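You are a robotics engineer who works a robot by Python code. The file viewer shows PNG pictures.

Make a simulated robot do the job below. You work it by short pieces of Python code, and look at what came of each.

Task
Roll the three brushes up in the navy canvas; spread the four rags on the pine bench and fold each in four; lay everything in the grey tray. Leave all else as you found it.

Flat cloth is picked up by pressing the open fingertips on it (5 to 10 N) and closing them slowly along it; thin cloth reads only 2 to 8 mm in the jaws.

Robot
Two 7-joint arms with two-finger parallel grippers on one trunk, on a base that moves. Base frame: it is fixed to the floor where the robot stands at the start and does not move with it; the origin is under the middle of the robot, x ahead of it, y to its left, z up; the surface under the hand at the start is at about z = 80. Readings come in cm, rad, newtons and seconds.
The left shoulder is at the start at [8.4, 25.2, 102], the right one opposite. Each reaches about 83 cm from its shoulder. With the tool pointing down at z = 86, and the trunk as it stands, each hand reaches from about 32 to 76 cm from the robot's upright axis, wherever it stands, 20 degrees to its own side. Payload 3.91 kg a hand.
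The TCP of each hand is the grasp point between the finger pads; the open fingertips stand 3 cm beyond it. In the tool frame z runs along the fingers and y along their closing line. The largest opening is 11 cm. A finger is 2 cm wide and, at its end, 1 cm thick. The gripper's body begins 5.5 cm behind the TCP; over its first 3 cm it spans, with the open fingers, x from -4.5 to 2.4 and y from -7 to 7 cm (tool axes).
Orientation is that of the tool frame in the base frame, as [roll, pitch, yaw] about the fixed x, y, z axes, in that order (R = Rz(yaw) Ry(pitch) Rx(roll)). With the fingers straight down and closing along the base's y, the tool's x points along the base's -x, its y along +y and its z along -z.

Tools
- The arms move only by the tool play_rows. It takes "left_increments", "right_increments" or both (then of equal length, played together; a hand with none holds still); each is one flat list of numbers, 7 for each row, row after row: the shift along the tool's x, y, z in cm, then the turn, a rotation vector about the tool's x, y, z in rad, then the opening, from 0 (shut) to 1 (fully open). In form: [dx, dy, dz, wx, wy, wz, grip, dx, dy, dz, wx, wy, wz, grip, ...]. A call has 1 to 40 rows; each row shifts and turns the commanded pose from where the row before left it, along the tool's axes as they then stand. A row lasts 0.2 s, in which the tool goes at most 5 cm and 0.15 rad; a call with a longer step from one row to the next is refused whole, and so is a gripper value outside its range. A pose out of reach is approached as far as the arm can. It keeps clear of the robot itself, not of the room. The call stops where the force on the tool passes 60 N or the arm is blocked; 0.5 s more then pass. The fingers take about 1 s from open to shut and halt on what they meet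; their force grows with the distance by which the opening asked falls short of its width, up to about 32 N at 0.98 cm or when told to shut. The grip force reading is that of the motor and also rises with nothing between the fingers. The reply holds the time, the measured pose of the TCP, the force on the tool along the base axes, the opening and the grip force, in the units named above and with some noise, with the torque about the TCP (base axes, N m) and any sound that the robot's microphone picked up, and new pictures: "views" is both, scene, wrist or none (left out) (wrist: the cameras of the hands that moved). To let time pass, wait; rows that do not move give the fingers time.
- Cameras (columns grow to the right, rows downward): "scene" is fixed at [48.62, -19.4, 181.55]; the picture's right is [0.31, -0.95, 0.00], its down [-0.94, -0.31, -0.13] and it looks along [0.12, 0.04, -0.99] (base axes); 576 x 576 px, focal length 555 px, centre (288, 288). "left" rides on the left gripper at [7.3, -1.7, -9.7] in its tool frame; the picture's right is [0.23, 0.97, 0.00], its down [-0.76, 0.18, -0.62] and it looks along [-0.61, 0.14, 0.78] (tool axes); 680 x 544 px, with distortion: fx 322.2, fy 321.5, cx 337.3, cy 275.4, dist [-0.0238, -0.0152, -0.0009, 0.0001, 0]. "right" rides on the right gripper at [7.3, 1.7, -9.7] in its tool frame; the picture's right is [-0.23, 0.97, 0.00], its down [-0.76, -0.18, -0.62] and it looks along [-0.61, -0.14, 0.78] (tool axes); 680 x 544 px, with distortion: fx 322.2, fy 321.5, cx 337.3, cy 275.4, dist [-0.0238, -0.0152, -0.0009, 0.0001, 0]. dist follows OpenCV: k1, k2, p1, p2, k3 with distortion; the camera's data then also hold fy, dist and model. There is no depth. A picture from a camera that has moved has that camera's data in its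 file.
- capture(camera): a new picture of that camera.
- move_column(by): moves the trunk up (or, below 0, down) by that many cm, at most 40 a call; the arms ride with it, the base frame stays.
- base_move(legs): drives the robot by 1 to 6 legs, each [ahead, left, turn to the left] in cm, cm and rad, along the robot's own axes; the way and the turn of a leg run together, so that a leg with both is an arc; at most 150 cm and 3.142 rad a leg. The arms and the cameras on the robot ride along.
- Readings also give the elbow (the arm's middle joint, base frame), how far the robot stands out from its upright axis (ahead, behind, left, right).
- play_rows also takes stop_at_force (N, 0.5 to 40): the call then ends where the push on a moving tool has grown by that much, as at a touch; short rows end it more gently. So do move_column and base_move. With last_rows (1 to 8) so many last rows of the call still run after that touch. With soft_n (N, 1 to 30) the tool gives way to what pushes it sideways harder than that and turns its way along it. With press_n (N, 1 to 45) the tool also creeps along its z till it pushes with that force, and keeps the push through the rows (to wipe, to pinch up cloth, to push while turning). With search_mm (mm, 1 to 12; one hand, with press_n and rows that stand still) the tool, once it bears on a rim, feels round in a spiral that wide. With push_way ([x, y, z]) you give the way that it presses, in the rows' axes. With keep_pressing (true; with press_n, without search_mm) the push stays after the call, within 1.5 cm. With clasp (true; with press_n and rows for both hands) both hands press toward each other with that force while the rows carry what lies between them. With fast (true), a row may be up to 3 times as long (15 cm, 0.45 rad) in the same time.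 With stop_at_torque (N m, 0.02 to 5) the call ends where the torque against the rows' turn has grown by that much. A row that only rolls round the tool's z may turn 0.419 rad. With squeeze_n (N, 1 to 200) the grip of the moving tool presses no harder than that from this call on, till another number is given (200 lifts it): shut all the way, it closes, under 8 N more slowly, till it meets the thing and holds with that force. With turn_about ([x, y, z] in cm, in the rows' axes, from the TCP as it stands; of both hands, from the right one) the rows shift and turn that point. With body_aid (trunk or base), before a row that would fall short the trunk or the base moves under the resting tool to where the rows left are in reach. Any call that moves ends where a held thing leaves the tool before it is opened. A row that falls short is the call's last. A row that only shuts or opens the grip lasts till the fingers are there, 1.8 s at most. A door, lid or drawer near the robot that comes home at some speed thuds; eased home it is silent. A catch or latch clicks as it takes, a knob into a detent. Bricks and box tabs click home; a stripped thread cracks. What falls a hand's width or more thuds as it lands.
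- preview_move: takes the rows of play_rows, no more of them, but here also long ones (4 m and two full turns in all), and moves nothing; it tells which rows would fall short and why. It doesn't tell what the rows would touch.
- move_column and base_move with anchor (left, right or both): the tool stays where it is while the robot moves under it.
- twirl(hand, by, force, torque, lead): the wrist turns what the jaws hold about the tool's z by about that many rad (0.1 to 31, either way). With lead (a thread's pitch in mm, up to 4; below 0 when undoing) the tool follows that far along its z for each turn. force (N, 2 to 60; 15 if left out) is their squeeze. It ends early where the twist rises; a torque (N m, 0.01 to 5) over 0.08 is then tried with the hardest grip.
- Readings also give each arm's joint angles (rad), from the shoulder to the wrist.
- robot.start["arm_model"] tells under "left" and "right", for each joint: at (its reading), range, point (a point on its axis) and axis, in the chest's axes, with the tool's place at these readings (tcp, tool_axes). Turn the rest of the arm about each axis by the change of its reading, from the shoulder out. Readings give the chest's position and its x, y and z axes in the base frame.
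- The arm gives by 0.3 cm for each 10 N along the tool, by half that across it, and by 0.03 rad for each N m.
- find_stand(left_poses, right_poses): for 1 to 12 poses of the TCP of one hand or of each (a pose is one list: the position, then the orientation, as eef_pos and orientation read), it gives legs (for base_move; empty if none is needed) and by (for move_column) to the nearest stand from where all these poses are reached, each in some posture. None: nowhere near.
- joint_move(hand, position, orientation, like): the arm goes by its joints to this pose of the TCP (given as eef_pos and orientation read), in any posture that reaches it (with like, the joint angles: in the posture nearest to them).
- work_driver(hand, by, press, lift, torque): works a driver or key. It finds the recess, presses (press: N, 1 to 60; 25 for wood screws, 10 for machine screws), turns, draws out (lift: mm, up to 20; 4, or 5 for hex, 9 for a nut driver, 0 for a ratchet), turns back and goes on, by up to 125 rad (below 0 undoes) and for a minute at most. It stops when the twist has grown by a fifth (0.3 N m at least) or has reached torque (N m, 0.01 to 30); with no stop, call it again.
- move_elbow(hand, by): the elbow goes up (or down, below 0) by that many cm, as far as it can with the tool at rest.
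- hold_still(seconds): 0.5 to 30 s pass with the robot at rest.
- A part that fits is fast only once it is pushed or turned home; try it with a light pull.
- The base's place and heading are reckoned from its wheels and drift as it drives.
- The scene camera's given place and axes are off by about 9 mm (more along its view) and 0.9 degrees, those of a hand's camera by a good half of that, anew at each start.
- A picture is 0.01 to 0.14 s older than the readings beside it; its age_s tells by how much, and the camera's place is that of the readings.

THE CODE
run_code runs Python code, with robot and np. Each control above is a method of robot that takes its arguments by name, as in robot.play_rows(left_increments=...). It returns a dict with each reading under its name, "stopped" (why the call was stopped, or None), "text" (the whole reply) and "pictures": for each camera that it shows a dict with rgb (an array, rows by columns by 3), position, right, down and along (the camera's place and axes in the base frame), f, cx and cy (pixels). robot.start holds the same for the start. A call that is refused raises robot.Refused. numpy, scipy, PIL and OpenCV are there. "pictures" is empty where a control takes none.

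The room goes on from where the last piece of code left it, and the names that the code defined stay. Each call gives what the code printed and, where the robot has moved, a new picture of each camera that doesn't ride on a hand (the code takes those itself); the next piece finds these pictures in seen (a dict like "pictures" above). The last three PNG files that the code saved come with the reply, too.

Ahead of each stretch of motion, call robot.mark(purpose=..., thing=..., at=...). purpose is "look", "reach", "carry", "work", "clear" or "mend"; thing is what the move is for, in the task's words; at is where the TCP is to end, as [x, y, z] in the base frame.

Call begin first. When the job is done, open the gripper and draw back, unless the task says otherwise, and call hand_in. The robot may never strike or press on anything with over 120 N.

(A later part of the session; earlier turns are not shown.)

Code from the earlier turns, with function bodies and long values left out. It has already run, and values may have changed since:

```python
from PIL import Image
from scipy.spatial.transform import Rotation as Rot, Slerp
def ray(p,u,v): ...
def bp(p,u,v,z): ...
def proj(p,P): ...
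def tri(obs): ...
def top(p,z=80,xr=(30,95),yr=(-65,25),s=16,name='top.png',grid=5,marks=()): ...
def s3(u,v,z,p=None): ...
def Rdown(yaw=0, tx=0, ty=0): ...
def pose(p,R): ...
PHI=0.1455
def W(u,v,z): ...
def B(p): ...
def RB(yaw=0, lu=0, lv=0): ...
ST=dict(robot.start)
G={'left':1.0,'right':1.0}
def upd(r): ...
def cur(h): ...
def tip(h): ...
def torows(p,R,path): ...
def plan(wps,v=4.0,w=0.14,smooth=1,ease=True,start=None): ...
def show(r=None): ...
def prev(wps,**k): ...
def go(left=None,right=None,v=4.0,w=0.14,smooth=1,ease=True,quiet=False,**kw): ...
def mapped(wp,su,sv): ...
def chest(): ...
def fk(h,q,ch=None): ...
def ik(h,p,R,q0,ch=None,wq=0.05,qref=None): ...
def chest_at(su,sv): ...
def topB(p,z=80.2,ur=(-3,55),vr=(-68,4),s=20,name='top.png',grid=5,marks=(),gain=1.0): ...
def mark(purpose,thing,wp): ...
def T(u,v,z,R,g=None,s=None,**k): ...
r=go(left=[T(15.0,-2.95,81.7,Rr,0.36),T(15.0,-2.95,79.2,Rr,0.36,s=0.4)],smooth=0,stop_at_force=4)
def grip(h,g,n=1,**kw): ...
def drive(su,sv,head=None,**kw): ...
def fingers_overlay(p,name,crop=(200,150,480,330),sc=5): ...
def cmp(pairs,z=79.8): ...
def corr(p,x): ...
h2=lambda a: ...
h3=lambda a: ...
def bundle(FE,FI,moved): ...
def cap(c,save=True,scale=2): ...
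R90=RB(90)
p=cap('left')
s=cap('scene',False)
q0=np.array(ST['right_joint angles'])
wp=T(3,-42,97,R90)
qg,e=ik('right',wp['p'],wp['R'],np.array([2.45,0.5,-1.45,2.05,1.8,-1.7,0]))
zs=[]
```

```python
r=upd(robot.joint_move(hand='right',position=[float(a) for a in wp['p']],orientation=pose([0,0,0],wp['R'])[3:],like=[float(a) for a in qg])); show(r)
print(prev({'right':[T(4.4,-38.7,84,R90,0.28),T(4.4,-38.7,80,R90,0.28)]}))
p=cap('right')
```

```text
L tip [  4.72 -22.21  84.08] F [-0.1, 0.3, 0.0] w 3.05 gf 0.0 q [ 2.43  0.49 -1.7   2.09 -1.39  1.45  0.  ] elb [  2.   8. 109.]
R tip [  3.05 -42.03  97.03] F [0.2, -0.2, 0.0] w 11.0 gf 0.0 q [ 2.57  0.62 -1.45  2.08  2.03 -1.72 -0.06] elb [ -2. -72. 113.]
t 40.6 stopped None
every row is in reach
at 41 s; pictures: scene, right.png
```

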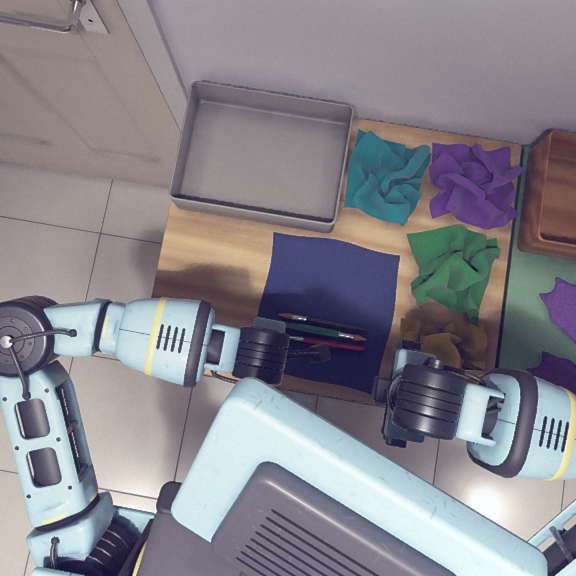

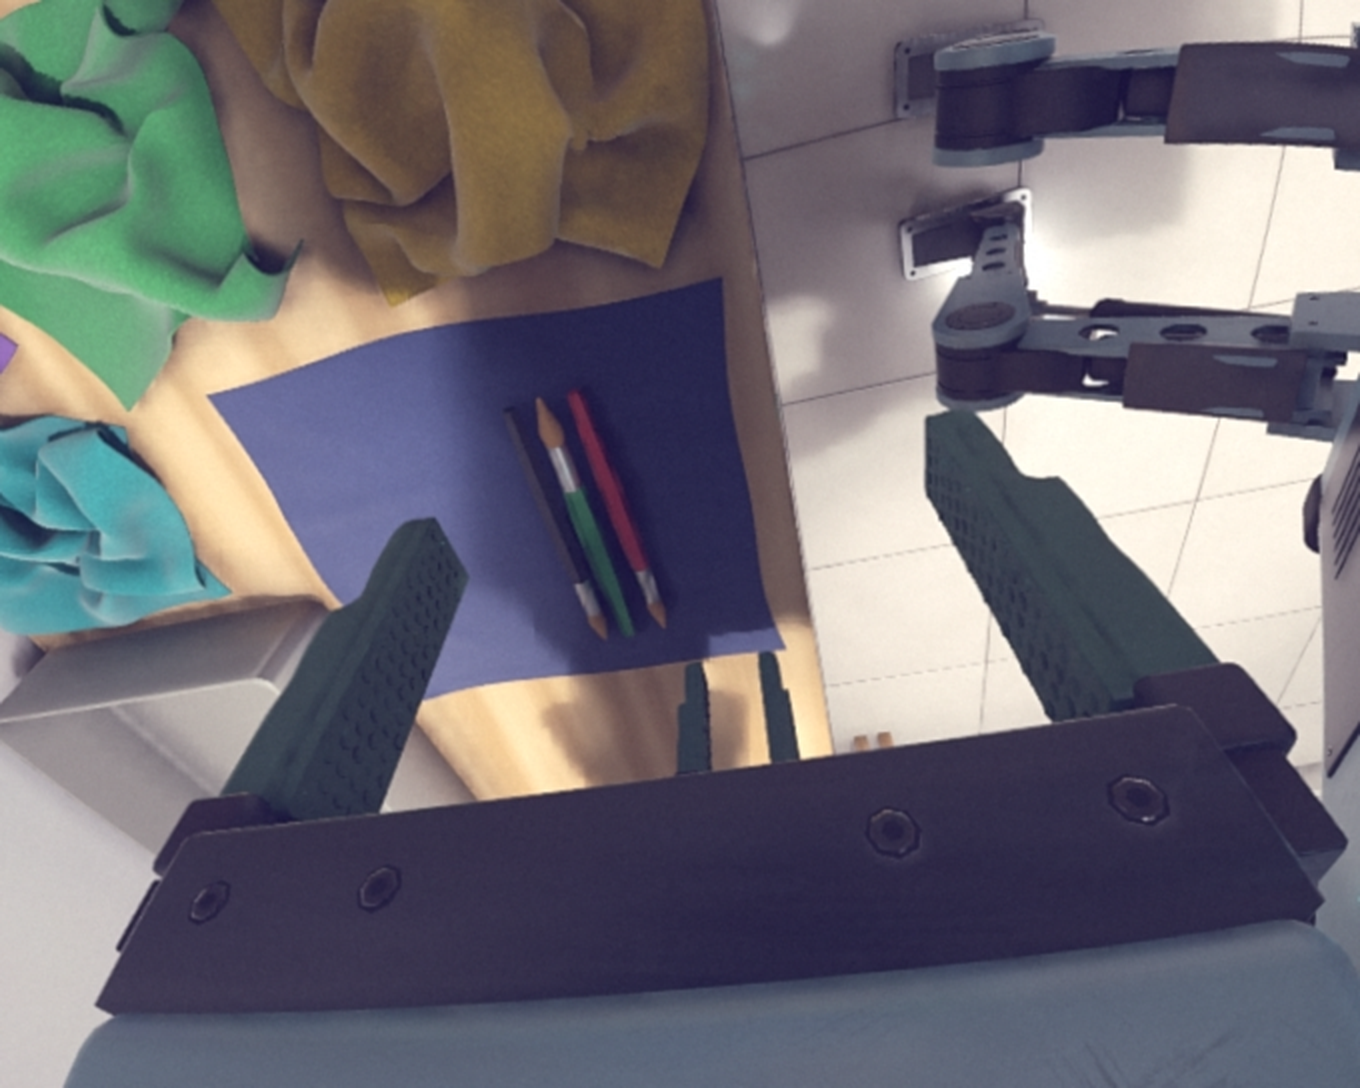

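```python
go(left=[T(4.5,-22.3,83.5,R90,0.28),T(4.5,-22.3,80.5,R90,0.28,s=1.5)],right=[T(4.2,-38.7,84,R90,0.28),T(4.2,-38.7,80.5,R90,0.28,s=1.5)])
def pinch(hs,F=7,n=7,shift=None):
    a={}
    r=upd(robot.play_rows(**{h+'_increments':[0,0,0,0,0,0,float(G[h])]*2 for h in hs},press_n=F)); show(r)
    for h in hs:
        rows=[]; d=np.zeros(3) if not shift or h not in shift else cur(h)[1].inv().apply(W(*shift[h],0)-W(0,0,0))/n
        for k in range(1,n+1): rows+=[float(d[0]),float(d[1]),0,0,0,0,float(G[h]*(1-k/n))]
        a[h+'_increments']=rows+[0,0,0,0,0,0,0.]
    r=upd(robot.play_rows(**a,press_n=F)); show(r)
    for h in hs: G[h]=0.
    return r
pinch(['left','right'])
pl=cap('left'); pr=cap('right')
```

```text
L tip [  4.47 -22.31  80.42] F [-0.1, 0.1, -0.1] w 3.05 gf 0.1 q [ 2.36  0.48 -1.75  2.1  -1.48  1.41  0.03] elb [  2.   8. 107.]
R tip [  4.07 -38.62  80.46] F [0.1, 0.1, 0.2] w 3.12 gf 0.1 q [ 2.3   0.53 -1.68  2.14  1.64 -1.48  0.02] elb [  2. -69. 105.]
t 42.8 stopped None
  > left joints allow a turn about the tool's z of: [2.967, -2.967]
  > right joints allow a turn about the tool's z of: [2.967, -2.967]
L tip [  4.44 -22.33  79.93] F [-0.1, 0.3, 0.0] w 3.05 gf 0.1 q [ 2.35  0.48 -1.75  2.1  -1.49  1.41  0.03] elb [  2.   8. 107.]
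R tip [  4.09 -38.63  80.08] F [0.3, -0.3, 2.5] w 3.12 gf 0.2 q [ 2.29  0.53 -1.68  2.14  1.63 -1.47  0.02] elb [  2. -69. 105.]
t 43.7 stopped None
  > left joints allow a turn about the tool's z of: [2.967, -2.967]
  > right joints allow a turn about the tool's z of: [2.967, -2.967]
L tip [  4.48 -22.37  79.85] F [-0.9, 1.0, 7.4] w 0.16 gf 32.6 q [ 2.35  0.47 -1.75  2.09 -1.48  1.41  0.02] elb [  3.   8. 107.]
R tip [  4.03 -38.63  80.07] F [0.3, -0.9, 7.4] w 0.16 gf 32.2 q [ 2.29  0.53 -1.68  2.14  1.63 -1.47  0.02] elb [  2. -69. 105.]
t 47.2 stopped None
  > left joints allow a turn about the tool's z of: [2.967, -2.967]
  > right joints allow a turn about the tool's z of: [2.967, -2.967]
at 47 s; pictures: scene, left.png, right.png
```

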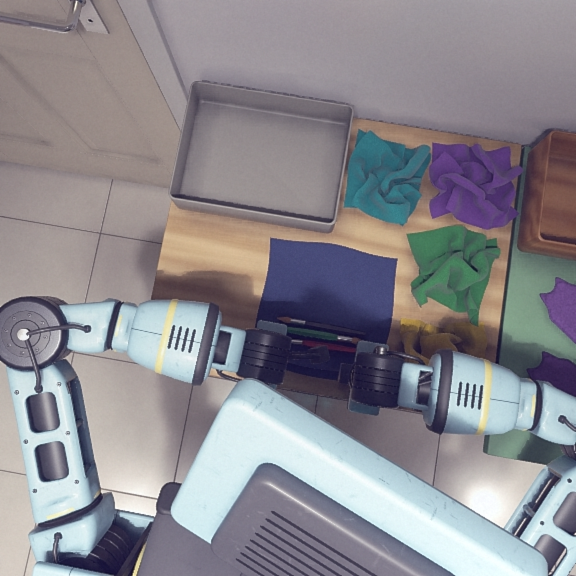

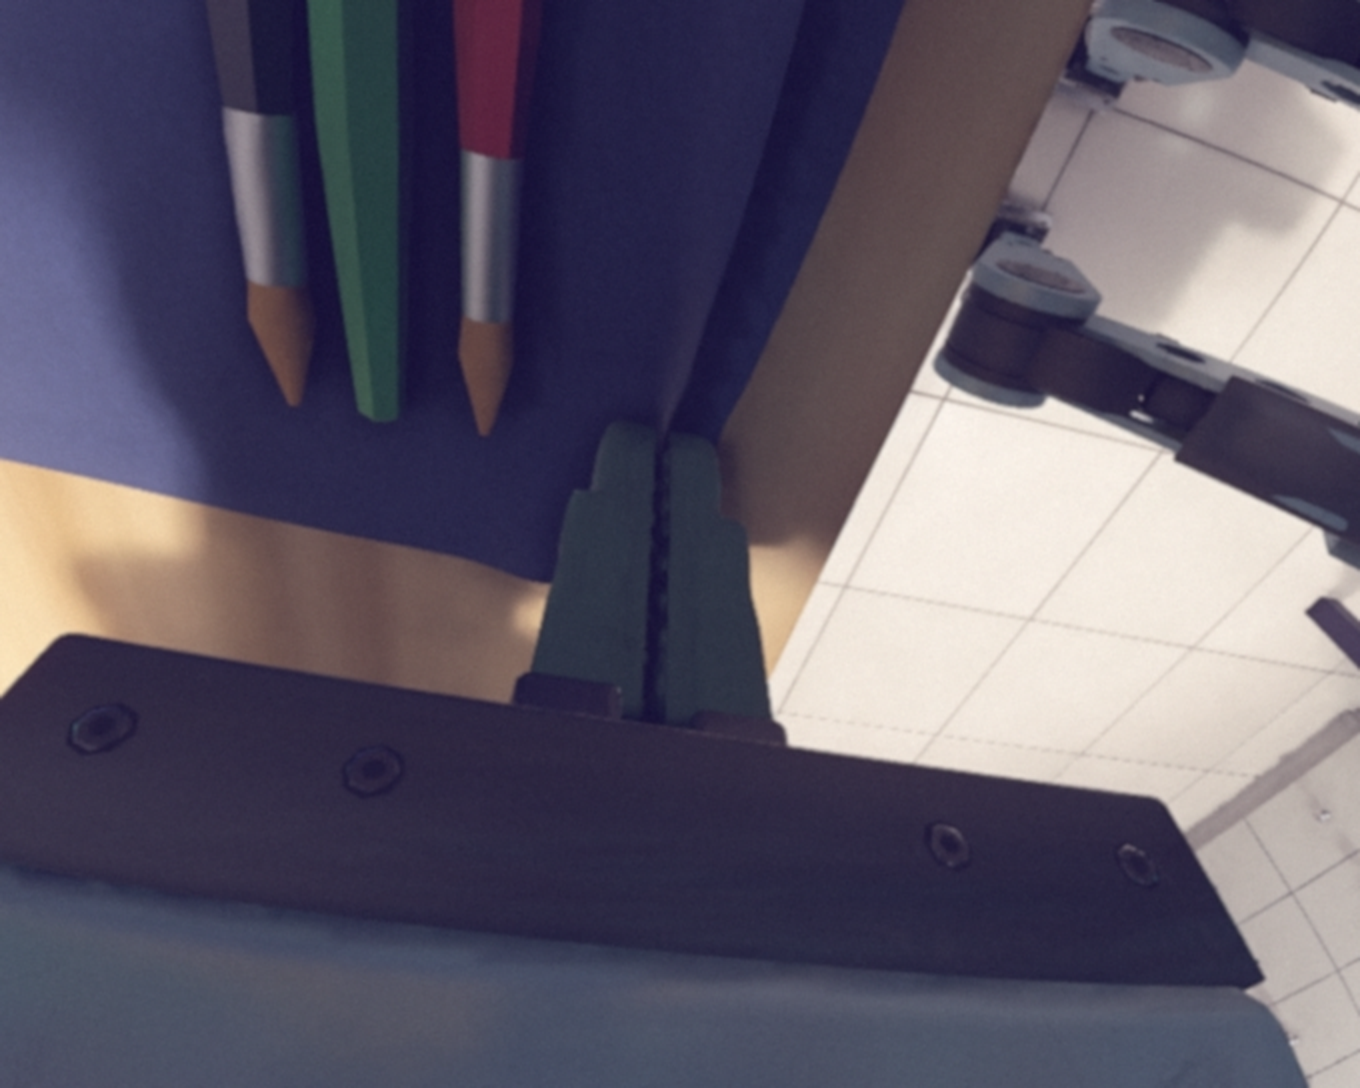

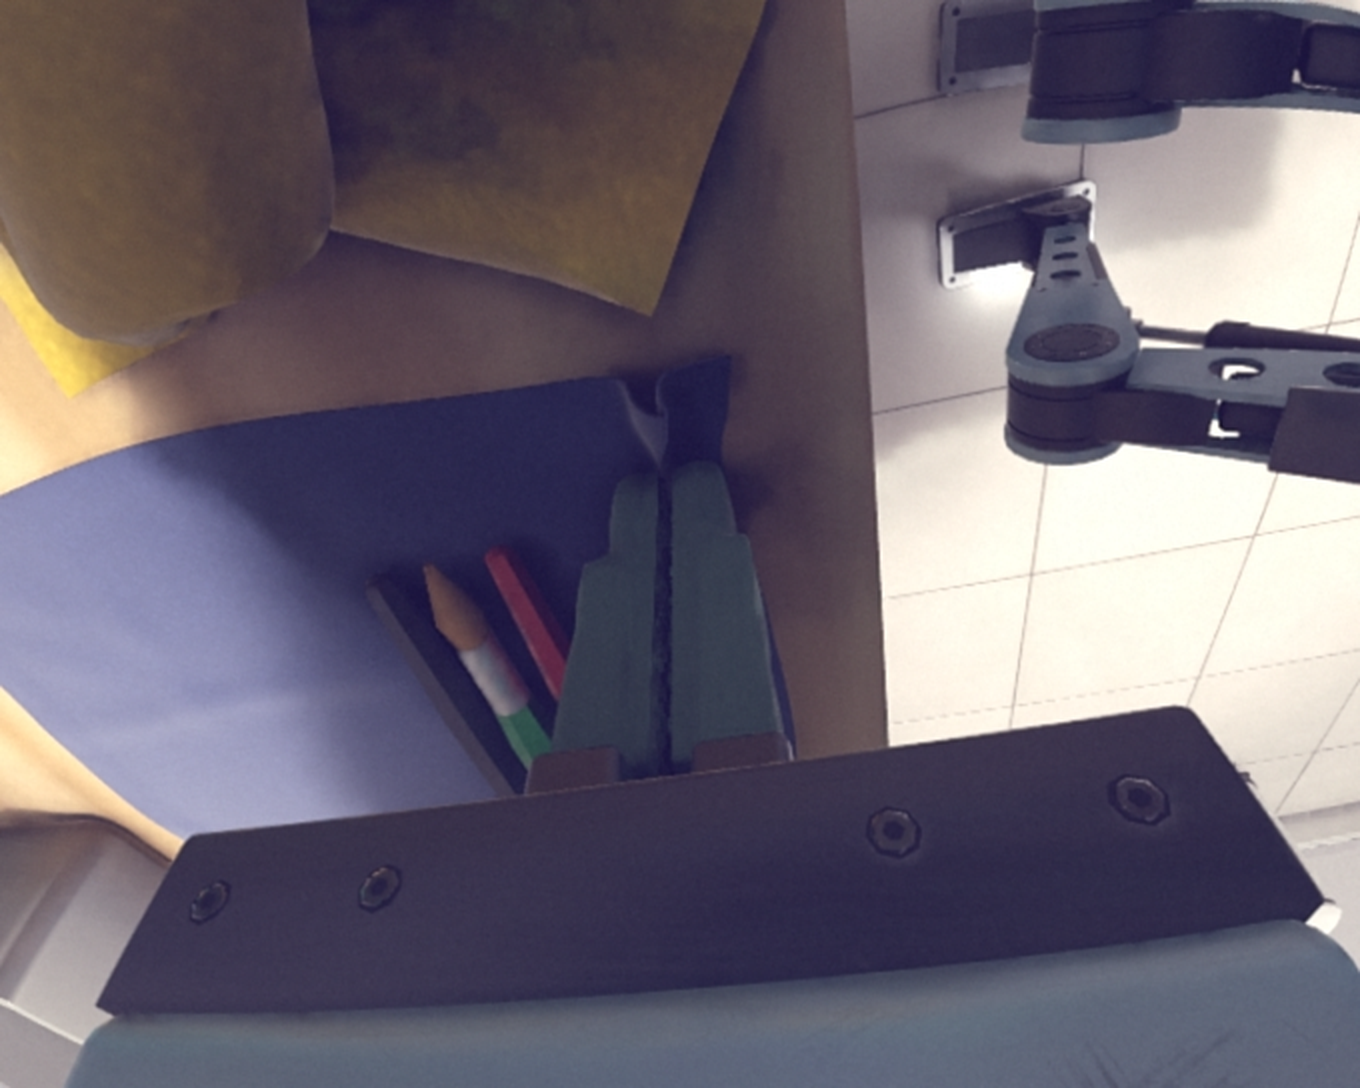

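```python
DZ={'left':0.0,'right':0.2}
def both(pts,vl=-22.3,vr=-38.7,yaw=90):
    # pts: (u,z,lean,grip[,speed])
    o={}
    for h,v in(('left',vl),('right',vr)):
        o[h]=[T(a[0],v,a[1]+DZ[h],RB(yaw,a[2]),a[3],s=a[4] if len(a)>4 else None) for a in pts]
    return o
wp=both([(4.8,81.8,0,0),(6.6,83.5,6,0),(9.5,84.0,16,0),(11.6,83.2,25,0),(12.8,82.2,30,0)])
print(prev(wp))
mark('work','navy canvas',wp['left'][-1])
go(**wp,v=1.3,w=0.1)
def views(gain=1.6,crop=None):
    pl=cap('left',False); pr=cap('right',False)
    f=lambda p:(np.clip((p['rgb'][:400]/255.)**(1/gain),0,1)*255).astype('uint8')
    Image.fromarray(np.vstack([f(pl),f(pr)])).resize((1360,1600),Image.LANCZOS).save('hands.png'); return pl,pr
pl,pr=views()
```

```text
every row is in reach
L tip [ 12.84 -22.26  82.03] F [0.2, -0.4, 0.5] w 0.16 gf 32.2 q [ 2.23  0.28 -1.69  1.29 -1.05  1.77 -0.54] elb [  5.   2. 103.]
R tip [ 12.86 -38.68  82.22] F [0.1, 0.4, 0.0] w 0.16 gf 31.8 q [ 2.2   0.33 -1.62  1.32  2.05 -1.81 -0.53] elb [  5. -63. 103.]
t 50.5 stopped None
  > left joints allow a turn about the tool's z of: [2.443, -4.014]
  > right joints allow a turn about the tool's z of: [4.014, -2.443]
at 51 s; pictures: scene, hands.png
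```

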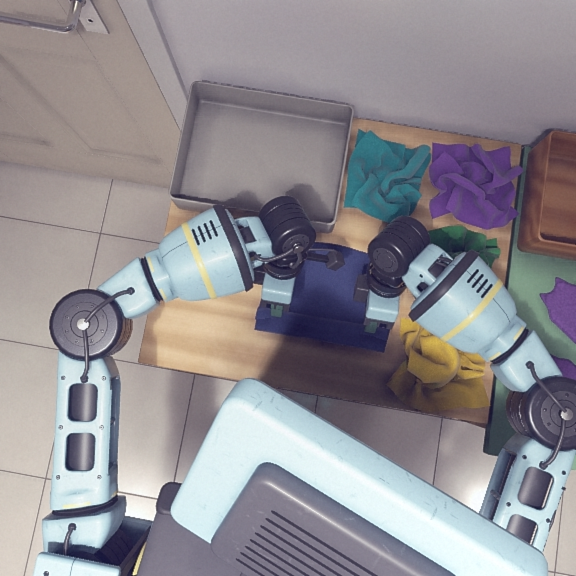

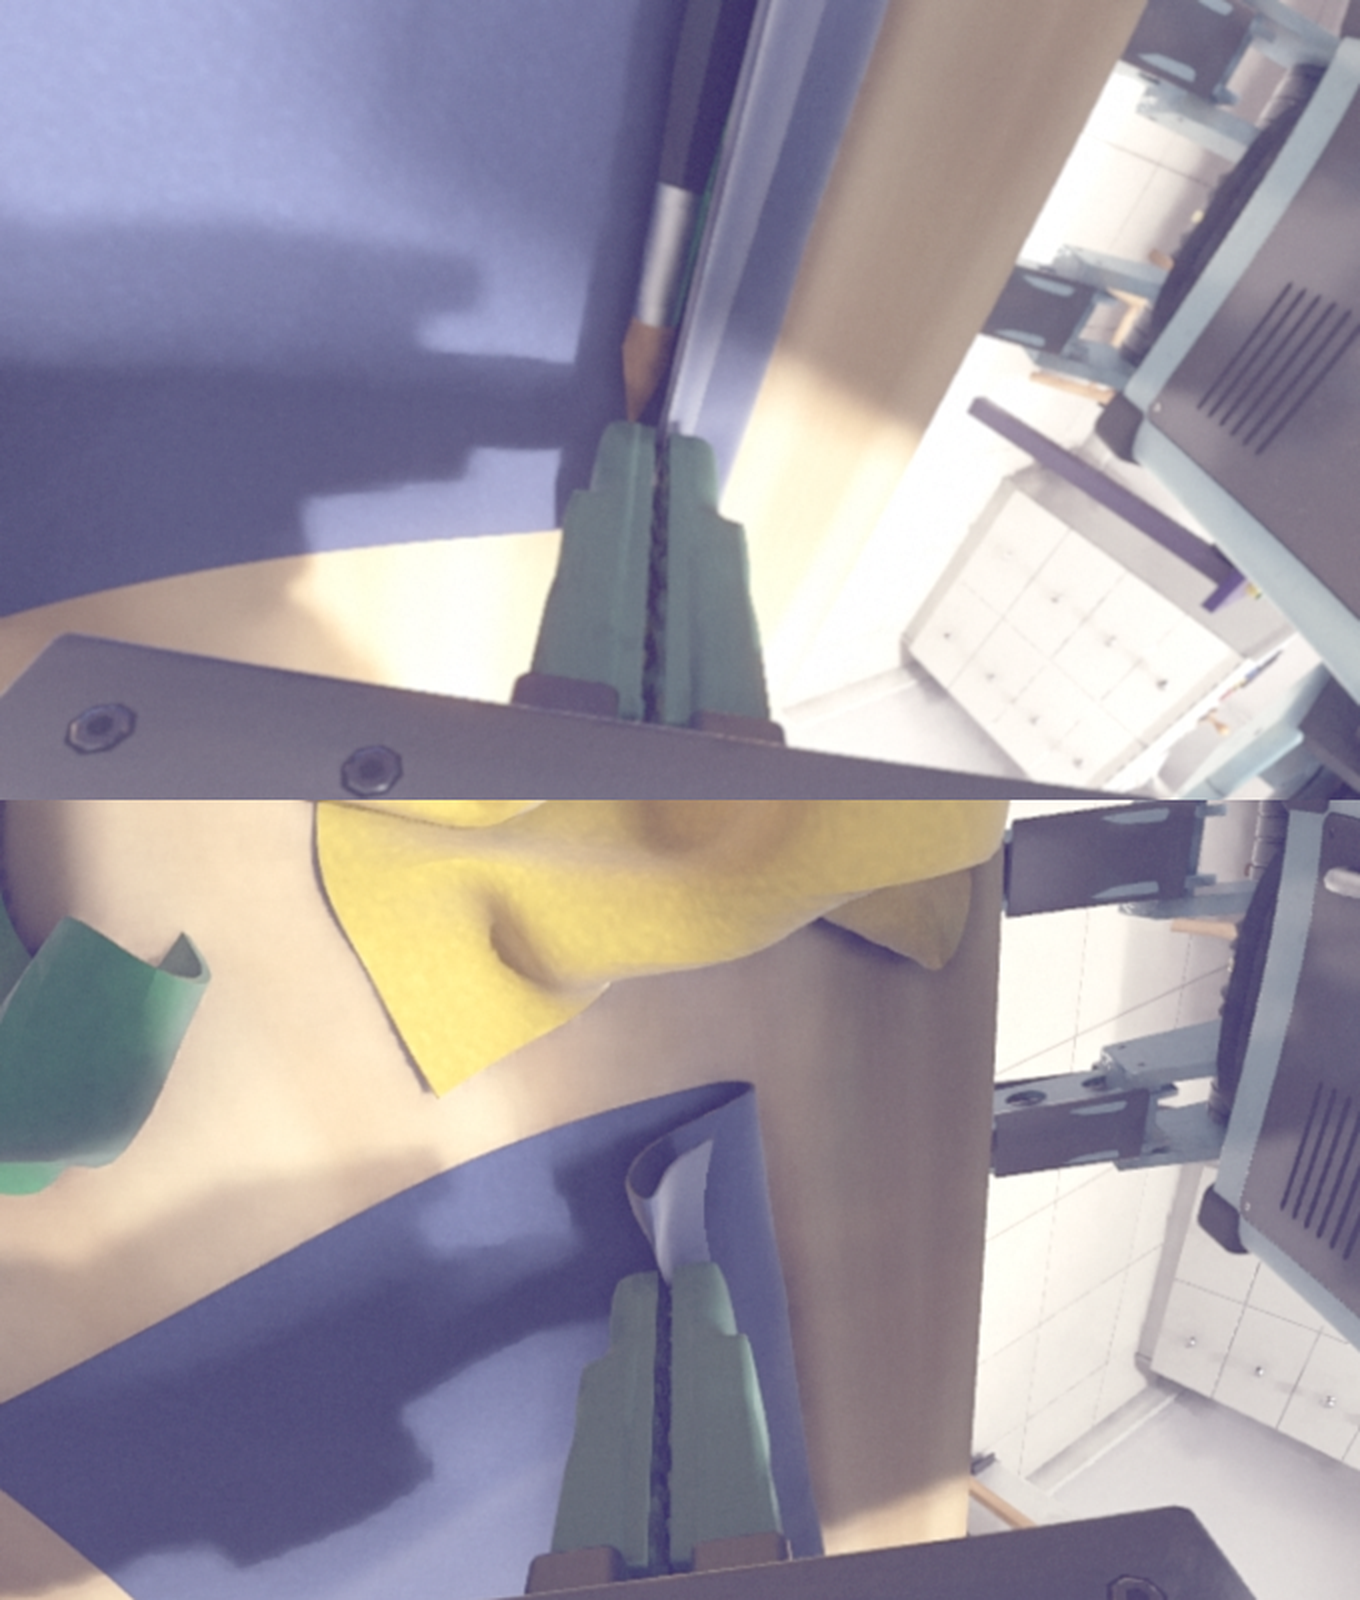

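```python
s=cap('scene',False); topB(s,80.3,(0,30),(-48,-12),30,gain=1.5,marks=[tip('left'),tip('right')])
topB(pl,80.4,(2,24),(-35,-14),40,name='top2.png',gain=1.4,marks=[tip('left')]);
```

```text
at 51 s; pictures: top.png, top2.png
```

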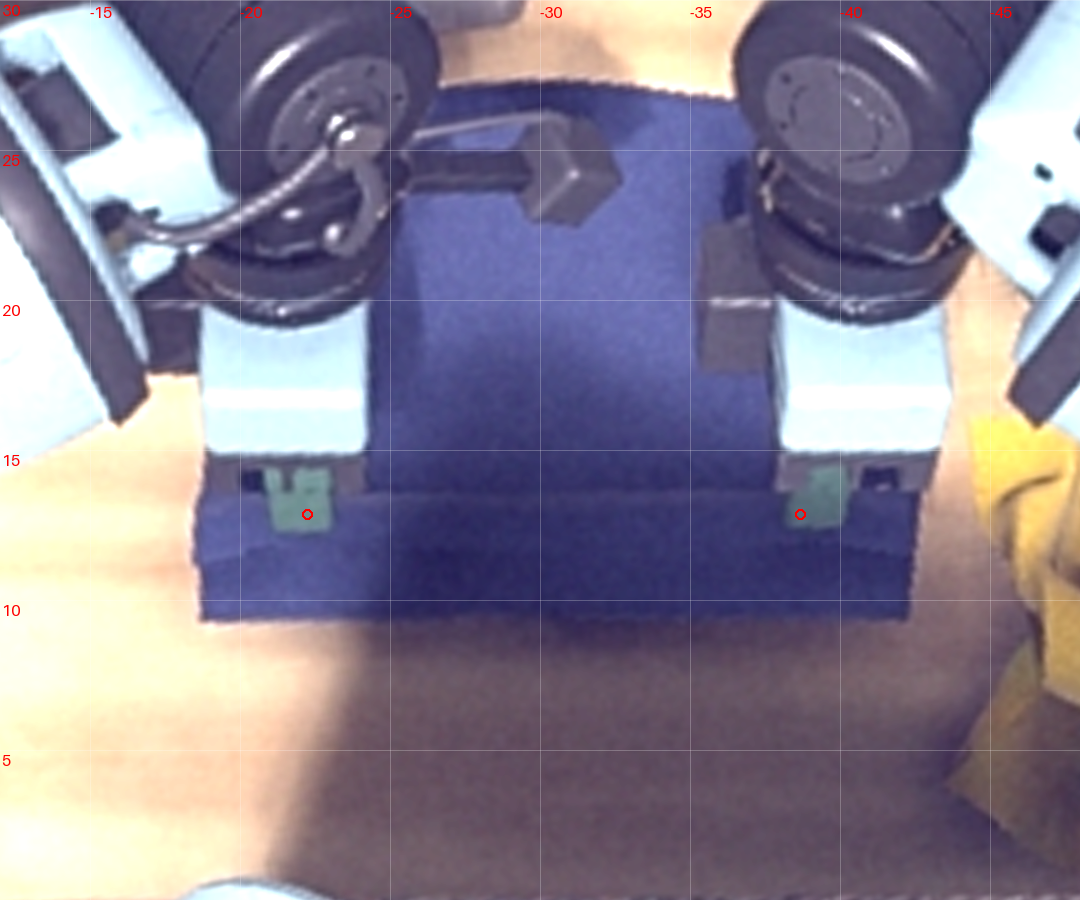

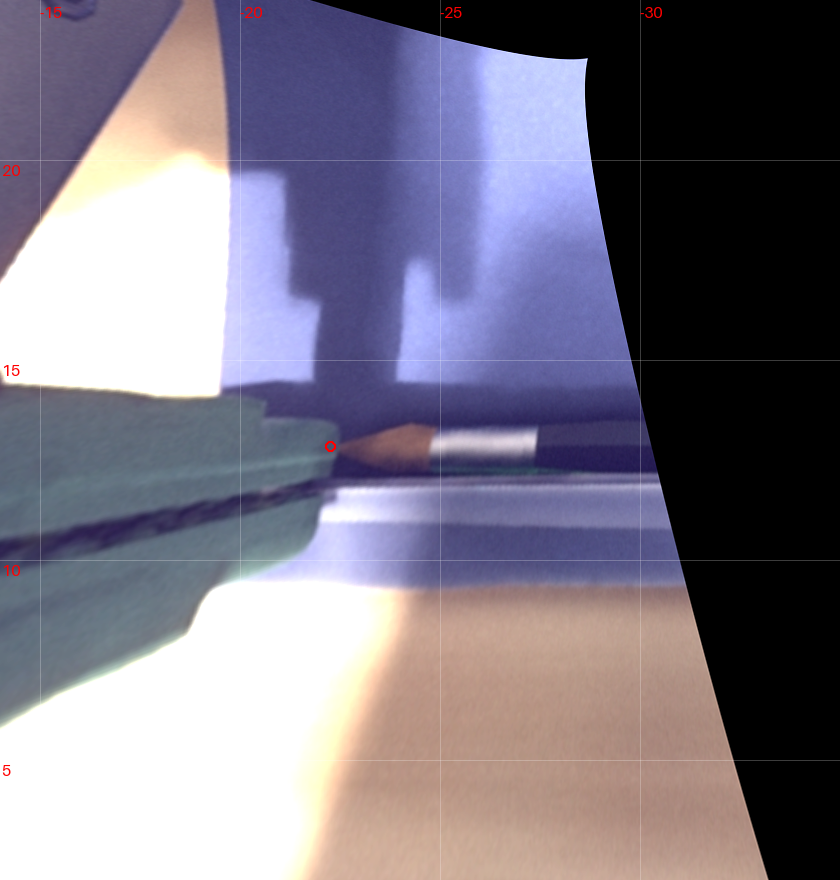

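```python
wp=both([(13.9,81.55,30,0)]); go(**wp,v=0.7,quiet=True)
mark('clear','navy canvas',T(14.5,-22.3,83,RB(90,25)))
grip(['left','right'],0.2)
wp=both([(14.6,83.0,24,0.2)]); go(**wp,v=0.7)
pl,pr=views()
s=cap('scene',False); topB(s,80.3,(0,30),(-48,-12),30,gain=1.5,marks=[tip('left'),tip('right')]);
```

```text
L tip [ 14.54 -22.3   83.03] F [-0.2, 0.4, 0.2] w 2.17 gf 0.0 q [ 2.26  0.29 -1.68  1.31 -1.11  1.73 -0.55] elb [  5.   2. 105.]
R tip [ 14.58 -38.69  83.23] F [0.2, -0.1, -0.1] w 2.16 gf 0.0 q [ 2.23  0.33 -1.61  1.33  1.98 -1.78 -0.53] elb [  4. -63. 104.]
t 53.5 stopped None
  > left joints allow a turn about the tool's z of: [2.443, -4.014]
  > right joints allow a turn about the tool's z of: [4.014, -2.443]
at 54 s; pictures: scene, hands.png, top.png
```

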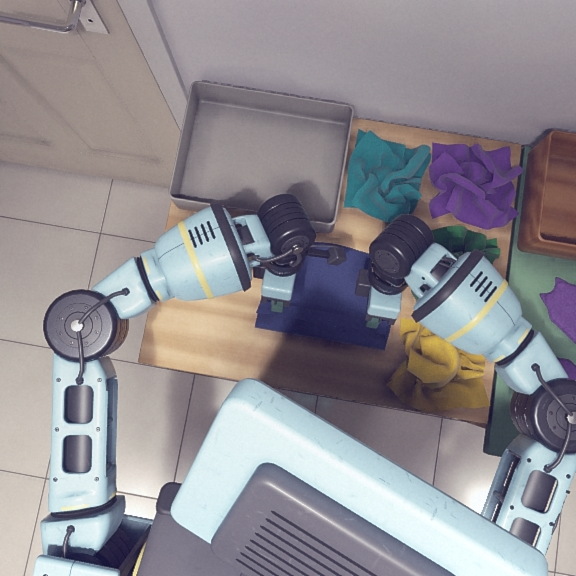

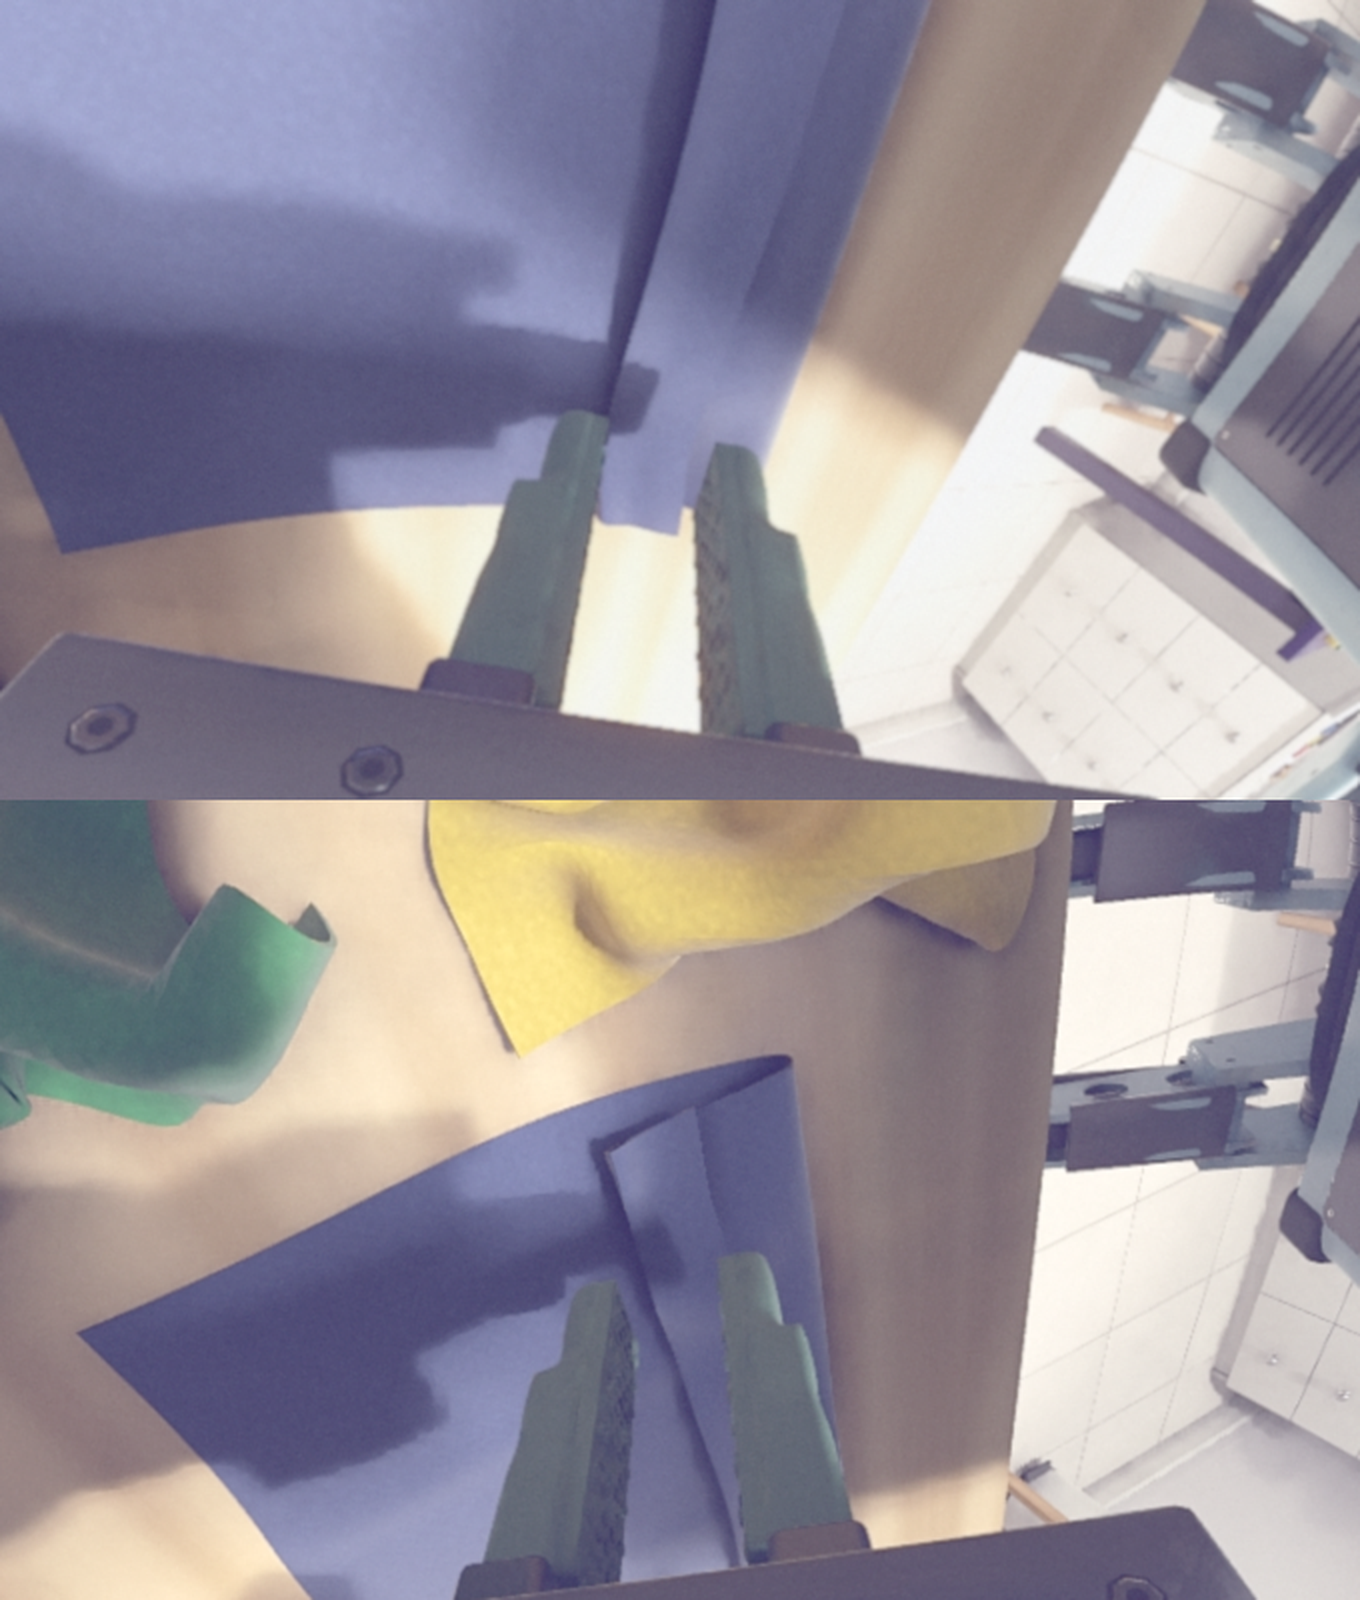

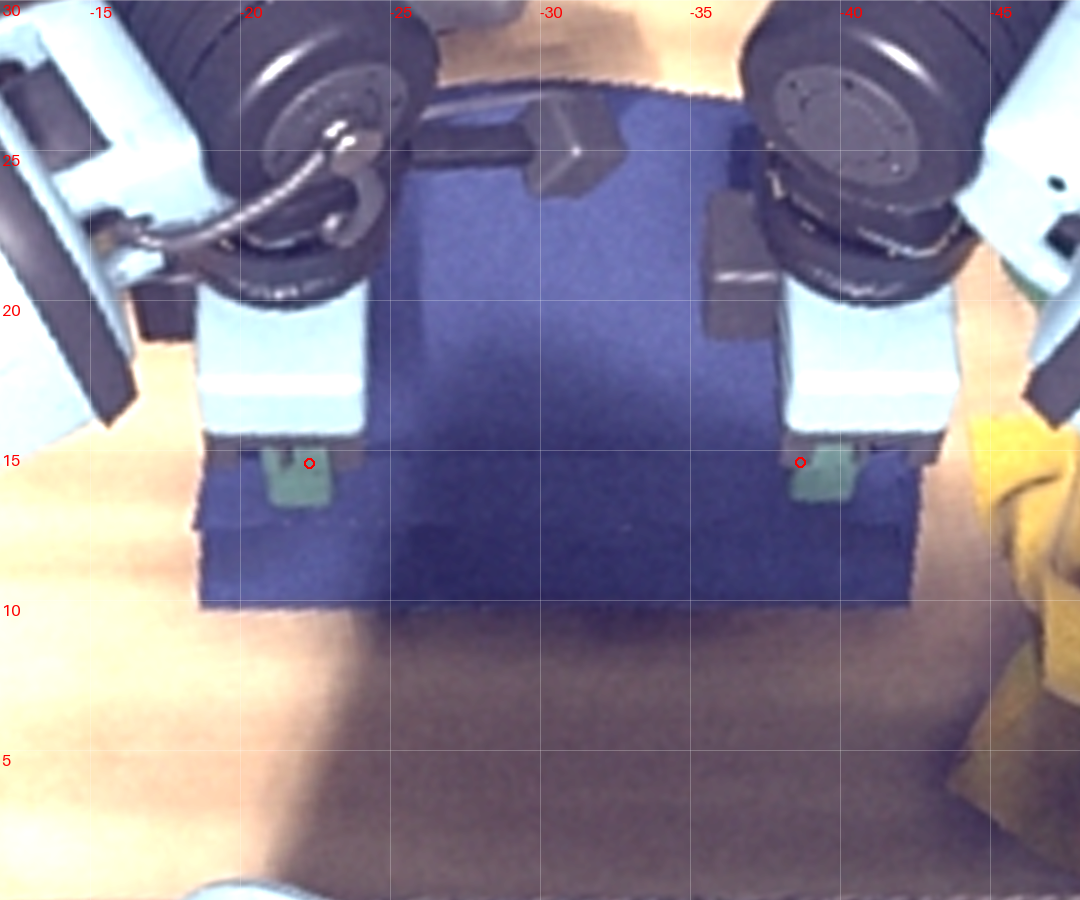

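```python
def RR(h,lean,out=13,yaw=90):
    o=out if h=='left' else -out
    return Rot.from_euler('z',PHI)*Rot.from_euler('y',np.radians(lean))*Rot.from_euler('x',np.radians(-o))*Rot.from_euler('z',np.radians(yaw))*Rot.from_euler('y',np.pi)
VV={'left':-25.8,'right':-35.4}
def roll_wp(pts,out=13):
    return {h:[T(a[0],VV[h],a[1]+DZ[h],RR(h,a[2],out),a[3],s=a[4] if len(a)>4 else None) for a in pts] for h in('left','right')}
print(prev(roll_wp([(12,83.2,0,.455),(11.7,80.3,0,.455),(11.7,80.3,0,.25),(10,82.5,55,.25),(10,84,0,.4),(8,81.5,-40,.4)])))
```

```text
every row is in reach
at 54 s; pictures: scene
```

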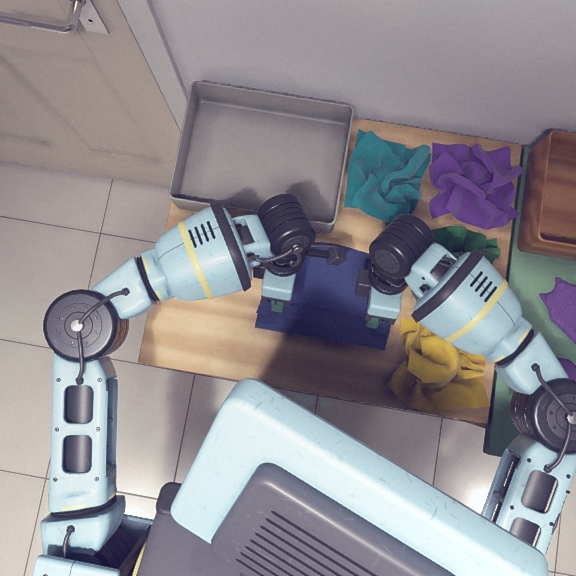

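```python
wp=roll_wp([(12.3,83.2,5,.455),(11.8,82.2,0,.455,1.0),(11.7,80.3,0,.455,0.7)])
mark('reach','navy canvas',wp['left'][-1])
go(**wp,v=2,w=0.12)
pl,pr=views()
```

```text
L tip [ 11.76 -25.8   80.31] F [-0.2, 0.3, 0.3] w 4.96 gf 0.1 q [ 2.27  0.49 -1.7   1.86 -1.46  1.25 -0.22] elb [  3.   9. 105.]
R tip [ 11.72 -35.39  80.54] F [0.0, -0.1, 0.3] w 5.02 gf 0.0 q [ 2.22  0.54 -1.62  1.89  1.65 -1.31 -0.23] elb [  2. -70. 103.]
t 56.2 stopped None
  > left joints allow a turn about the tool's z of: [2.793, -3.665]
  > right joints allow a turn about the tool's z of: [3.665, -2.618]
at 56 s; pictures: scene, hands.png
```

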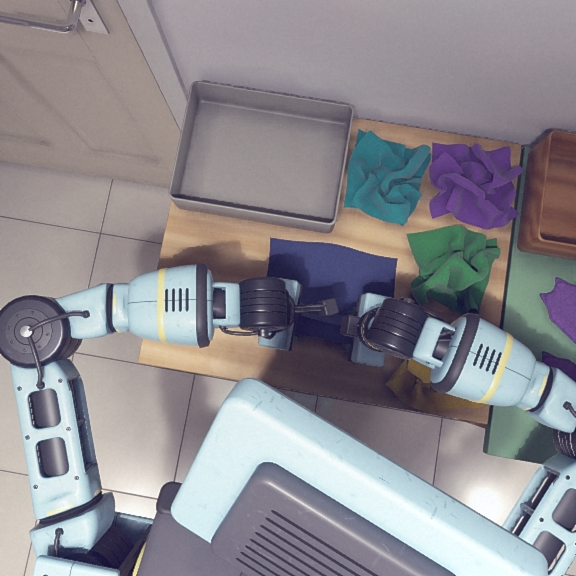

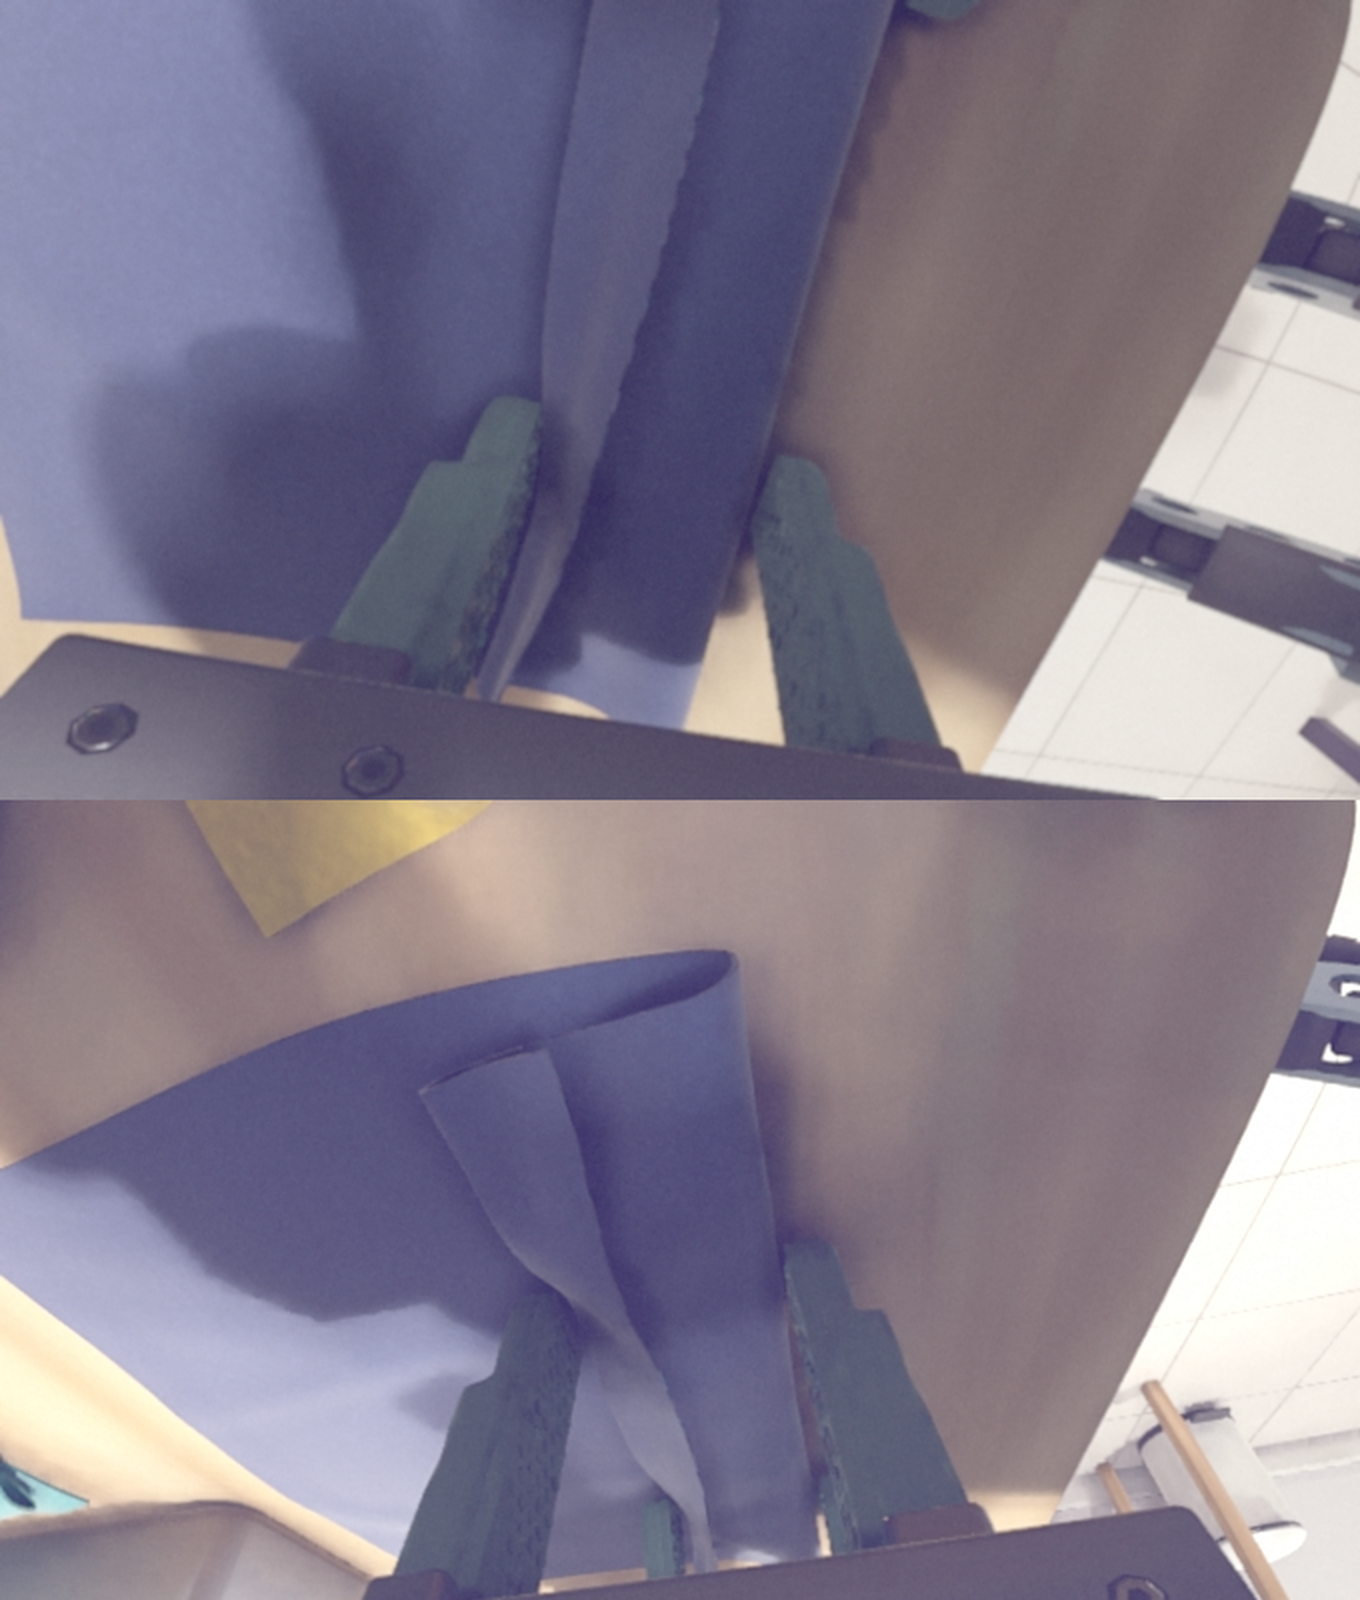

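```python
def close_to(hs,g,n,**kw):
    a={}
    for h in hs:
        rows=[]
        for k in range(1,n+1): rows+=[0,0,0,0,0,0,float(G[h]+(g-G[h])*k/n)]
        a[h+'_increments']=rows; G[h]=g
    r=upd(robot.play_rows(**a,**kw)); return r
HS=['left','right']
show(close_to(HS,0.14,5,squeeze_n=10))
pl,pr=views()
```

```text
L tip [ 11.83 -25.82  80.61] F [2.9, -0.5, 7.8] w 2.3 gf 8.2 q [ 2.28  0.49 -1.69  1.86 -1.46  1.25 -0.21] elb [  3.   8. 105.]
R tip [ 11.68 -35.37  80.62] F [-1.0, -0.6, 3.7] w 2.21 gf 8.6 q [ 2.22  0.54 -1.62  1.89  1.65 -1.31 -0.24] elb [  2. -70. 103.]
t 68.1 stopped None
  > left joints allow a turn about the tool's z of: [2.793, -3.665]
  > right joints allow a turn about the tool's z of: [3.665, -2.618]
at 68 s; pictures: scene, hands.png
```

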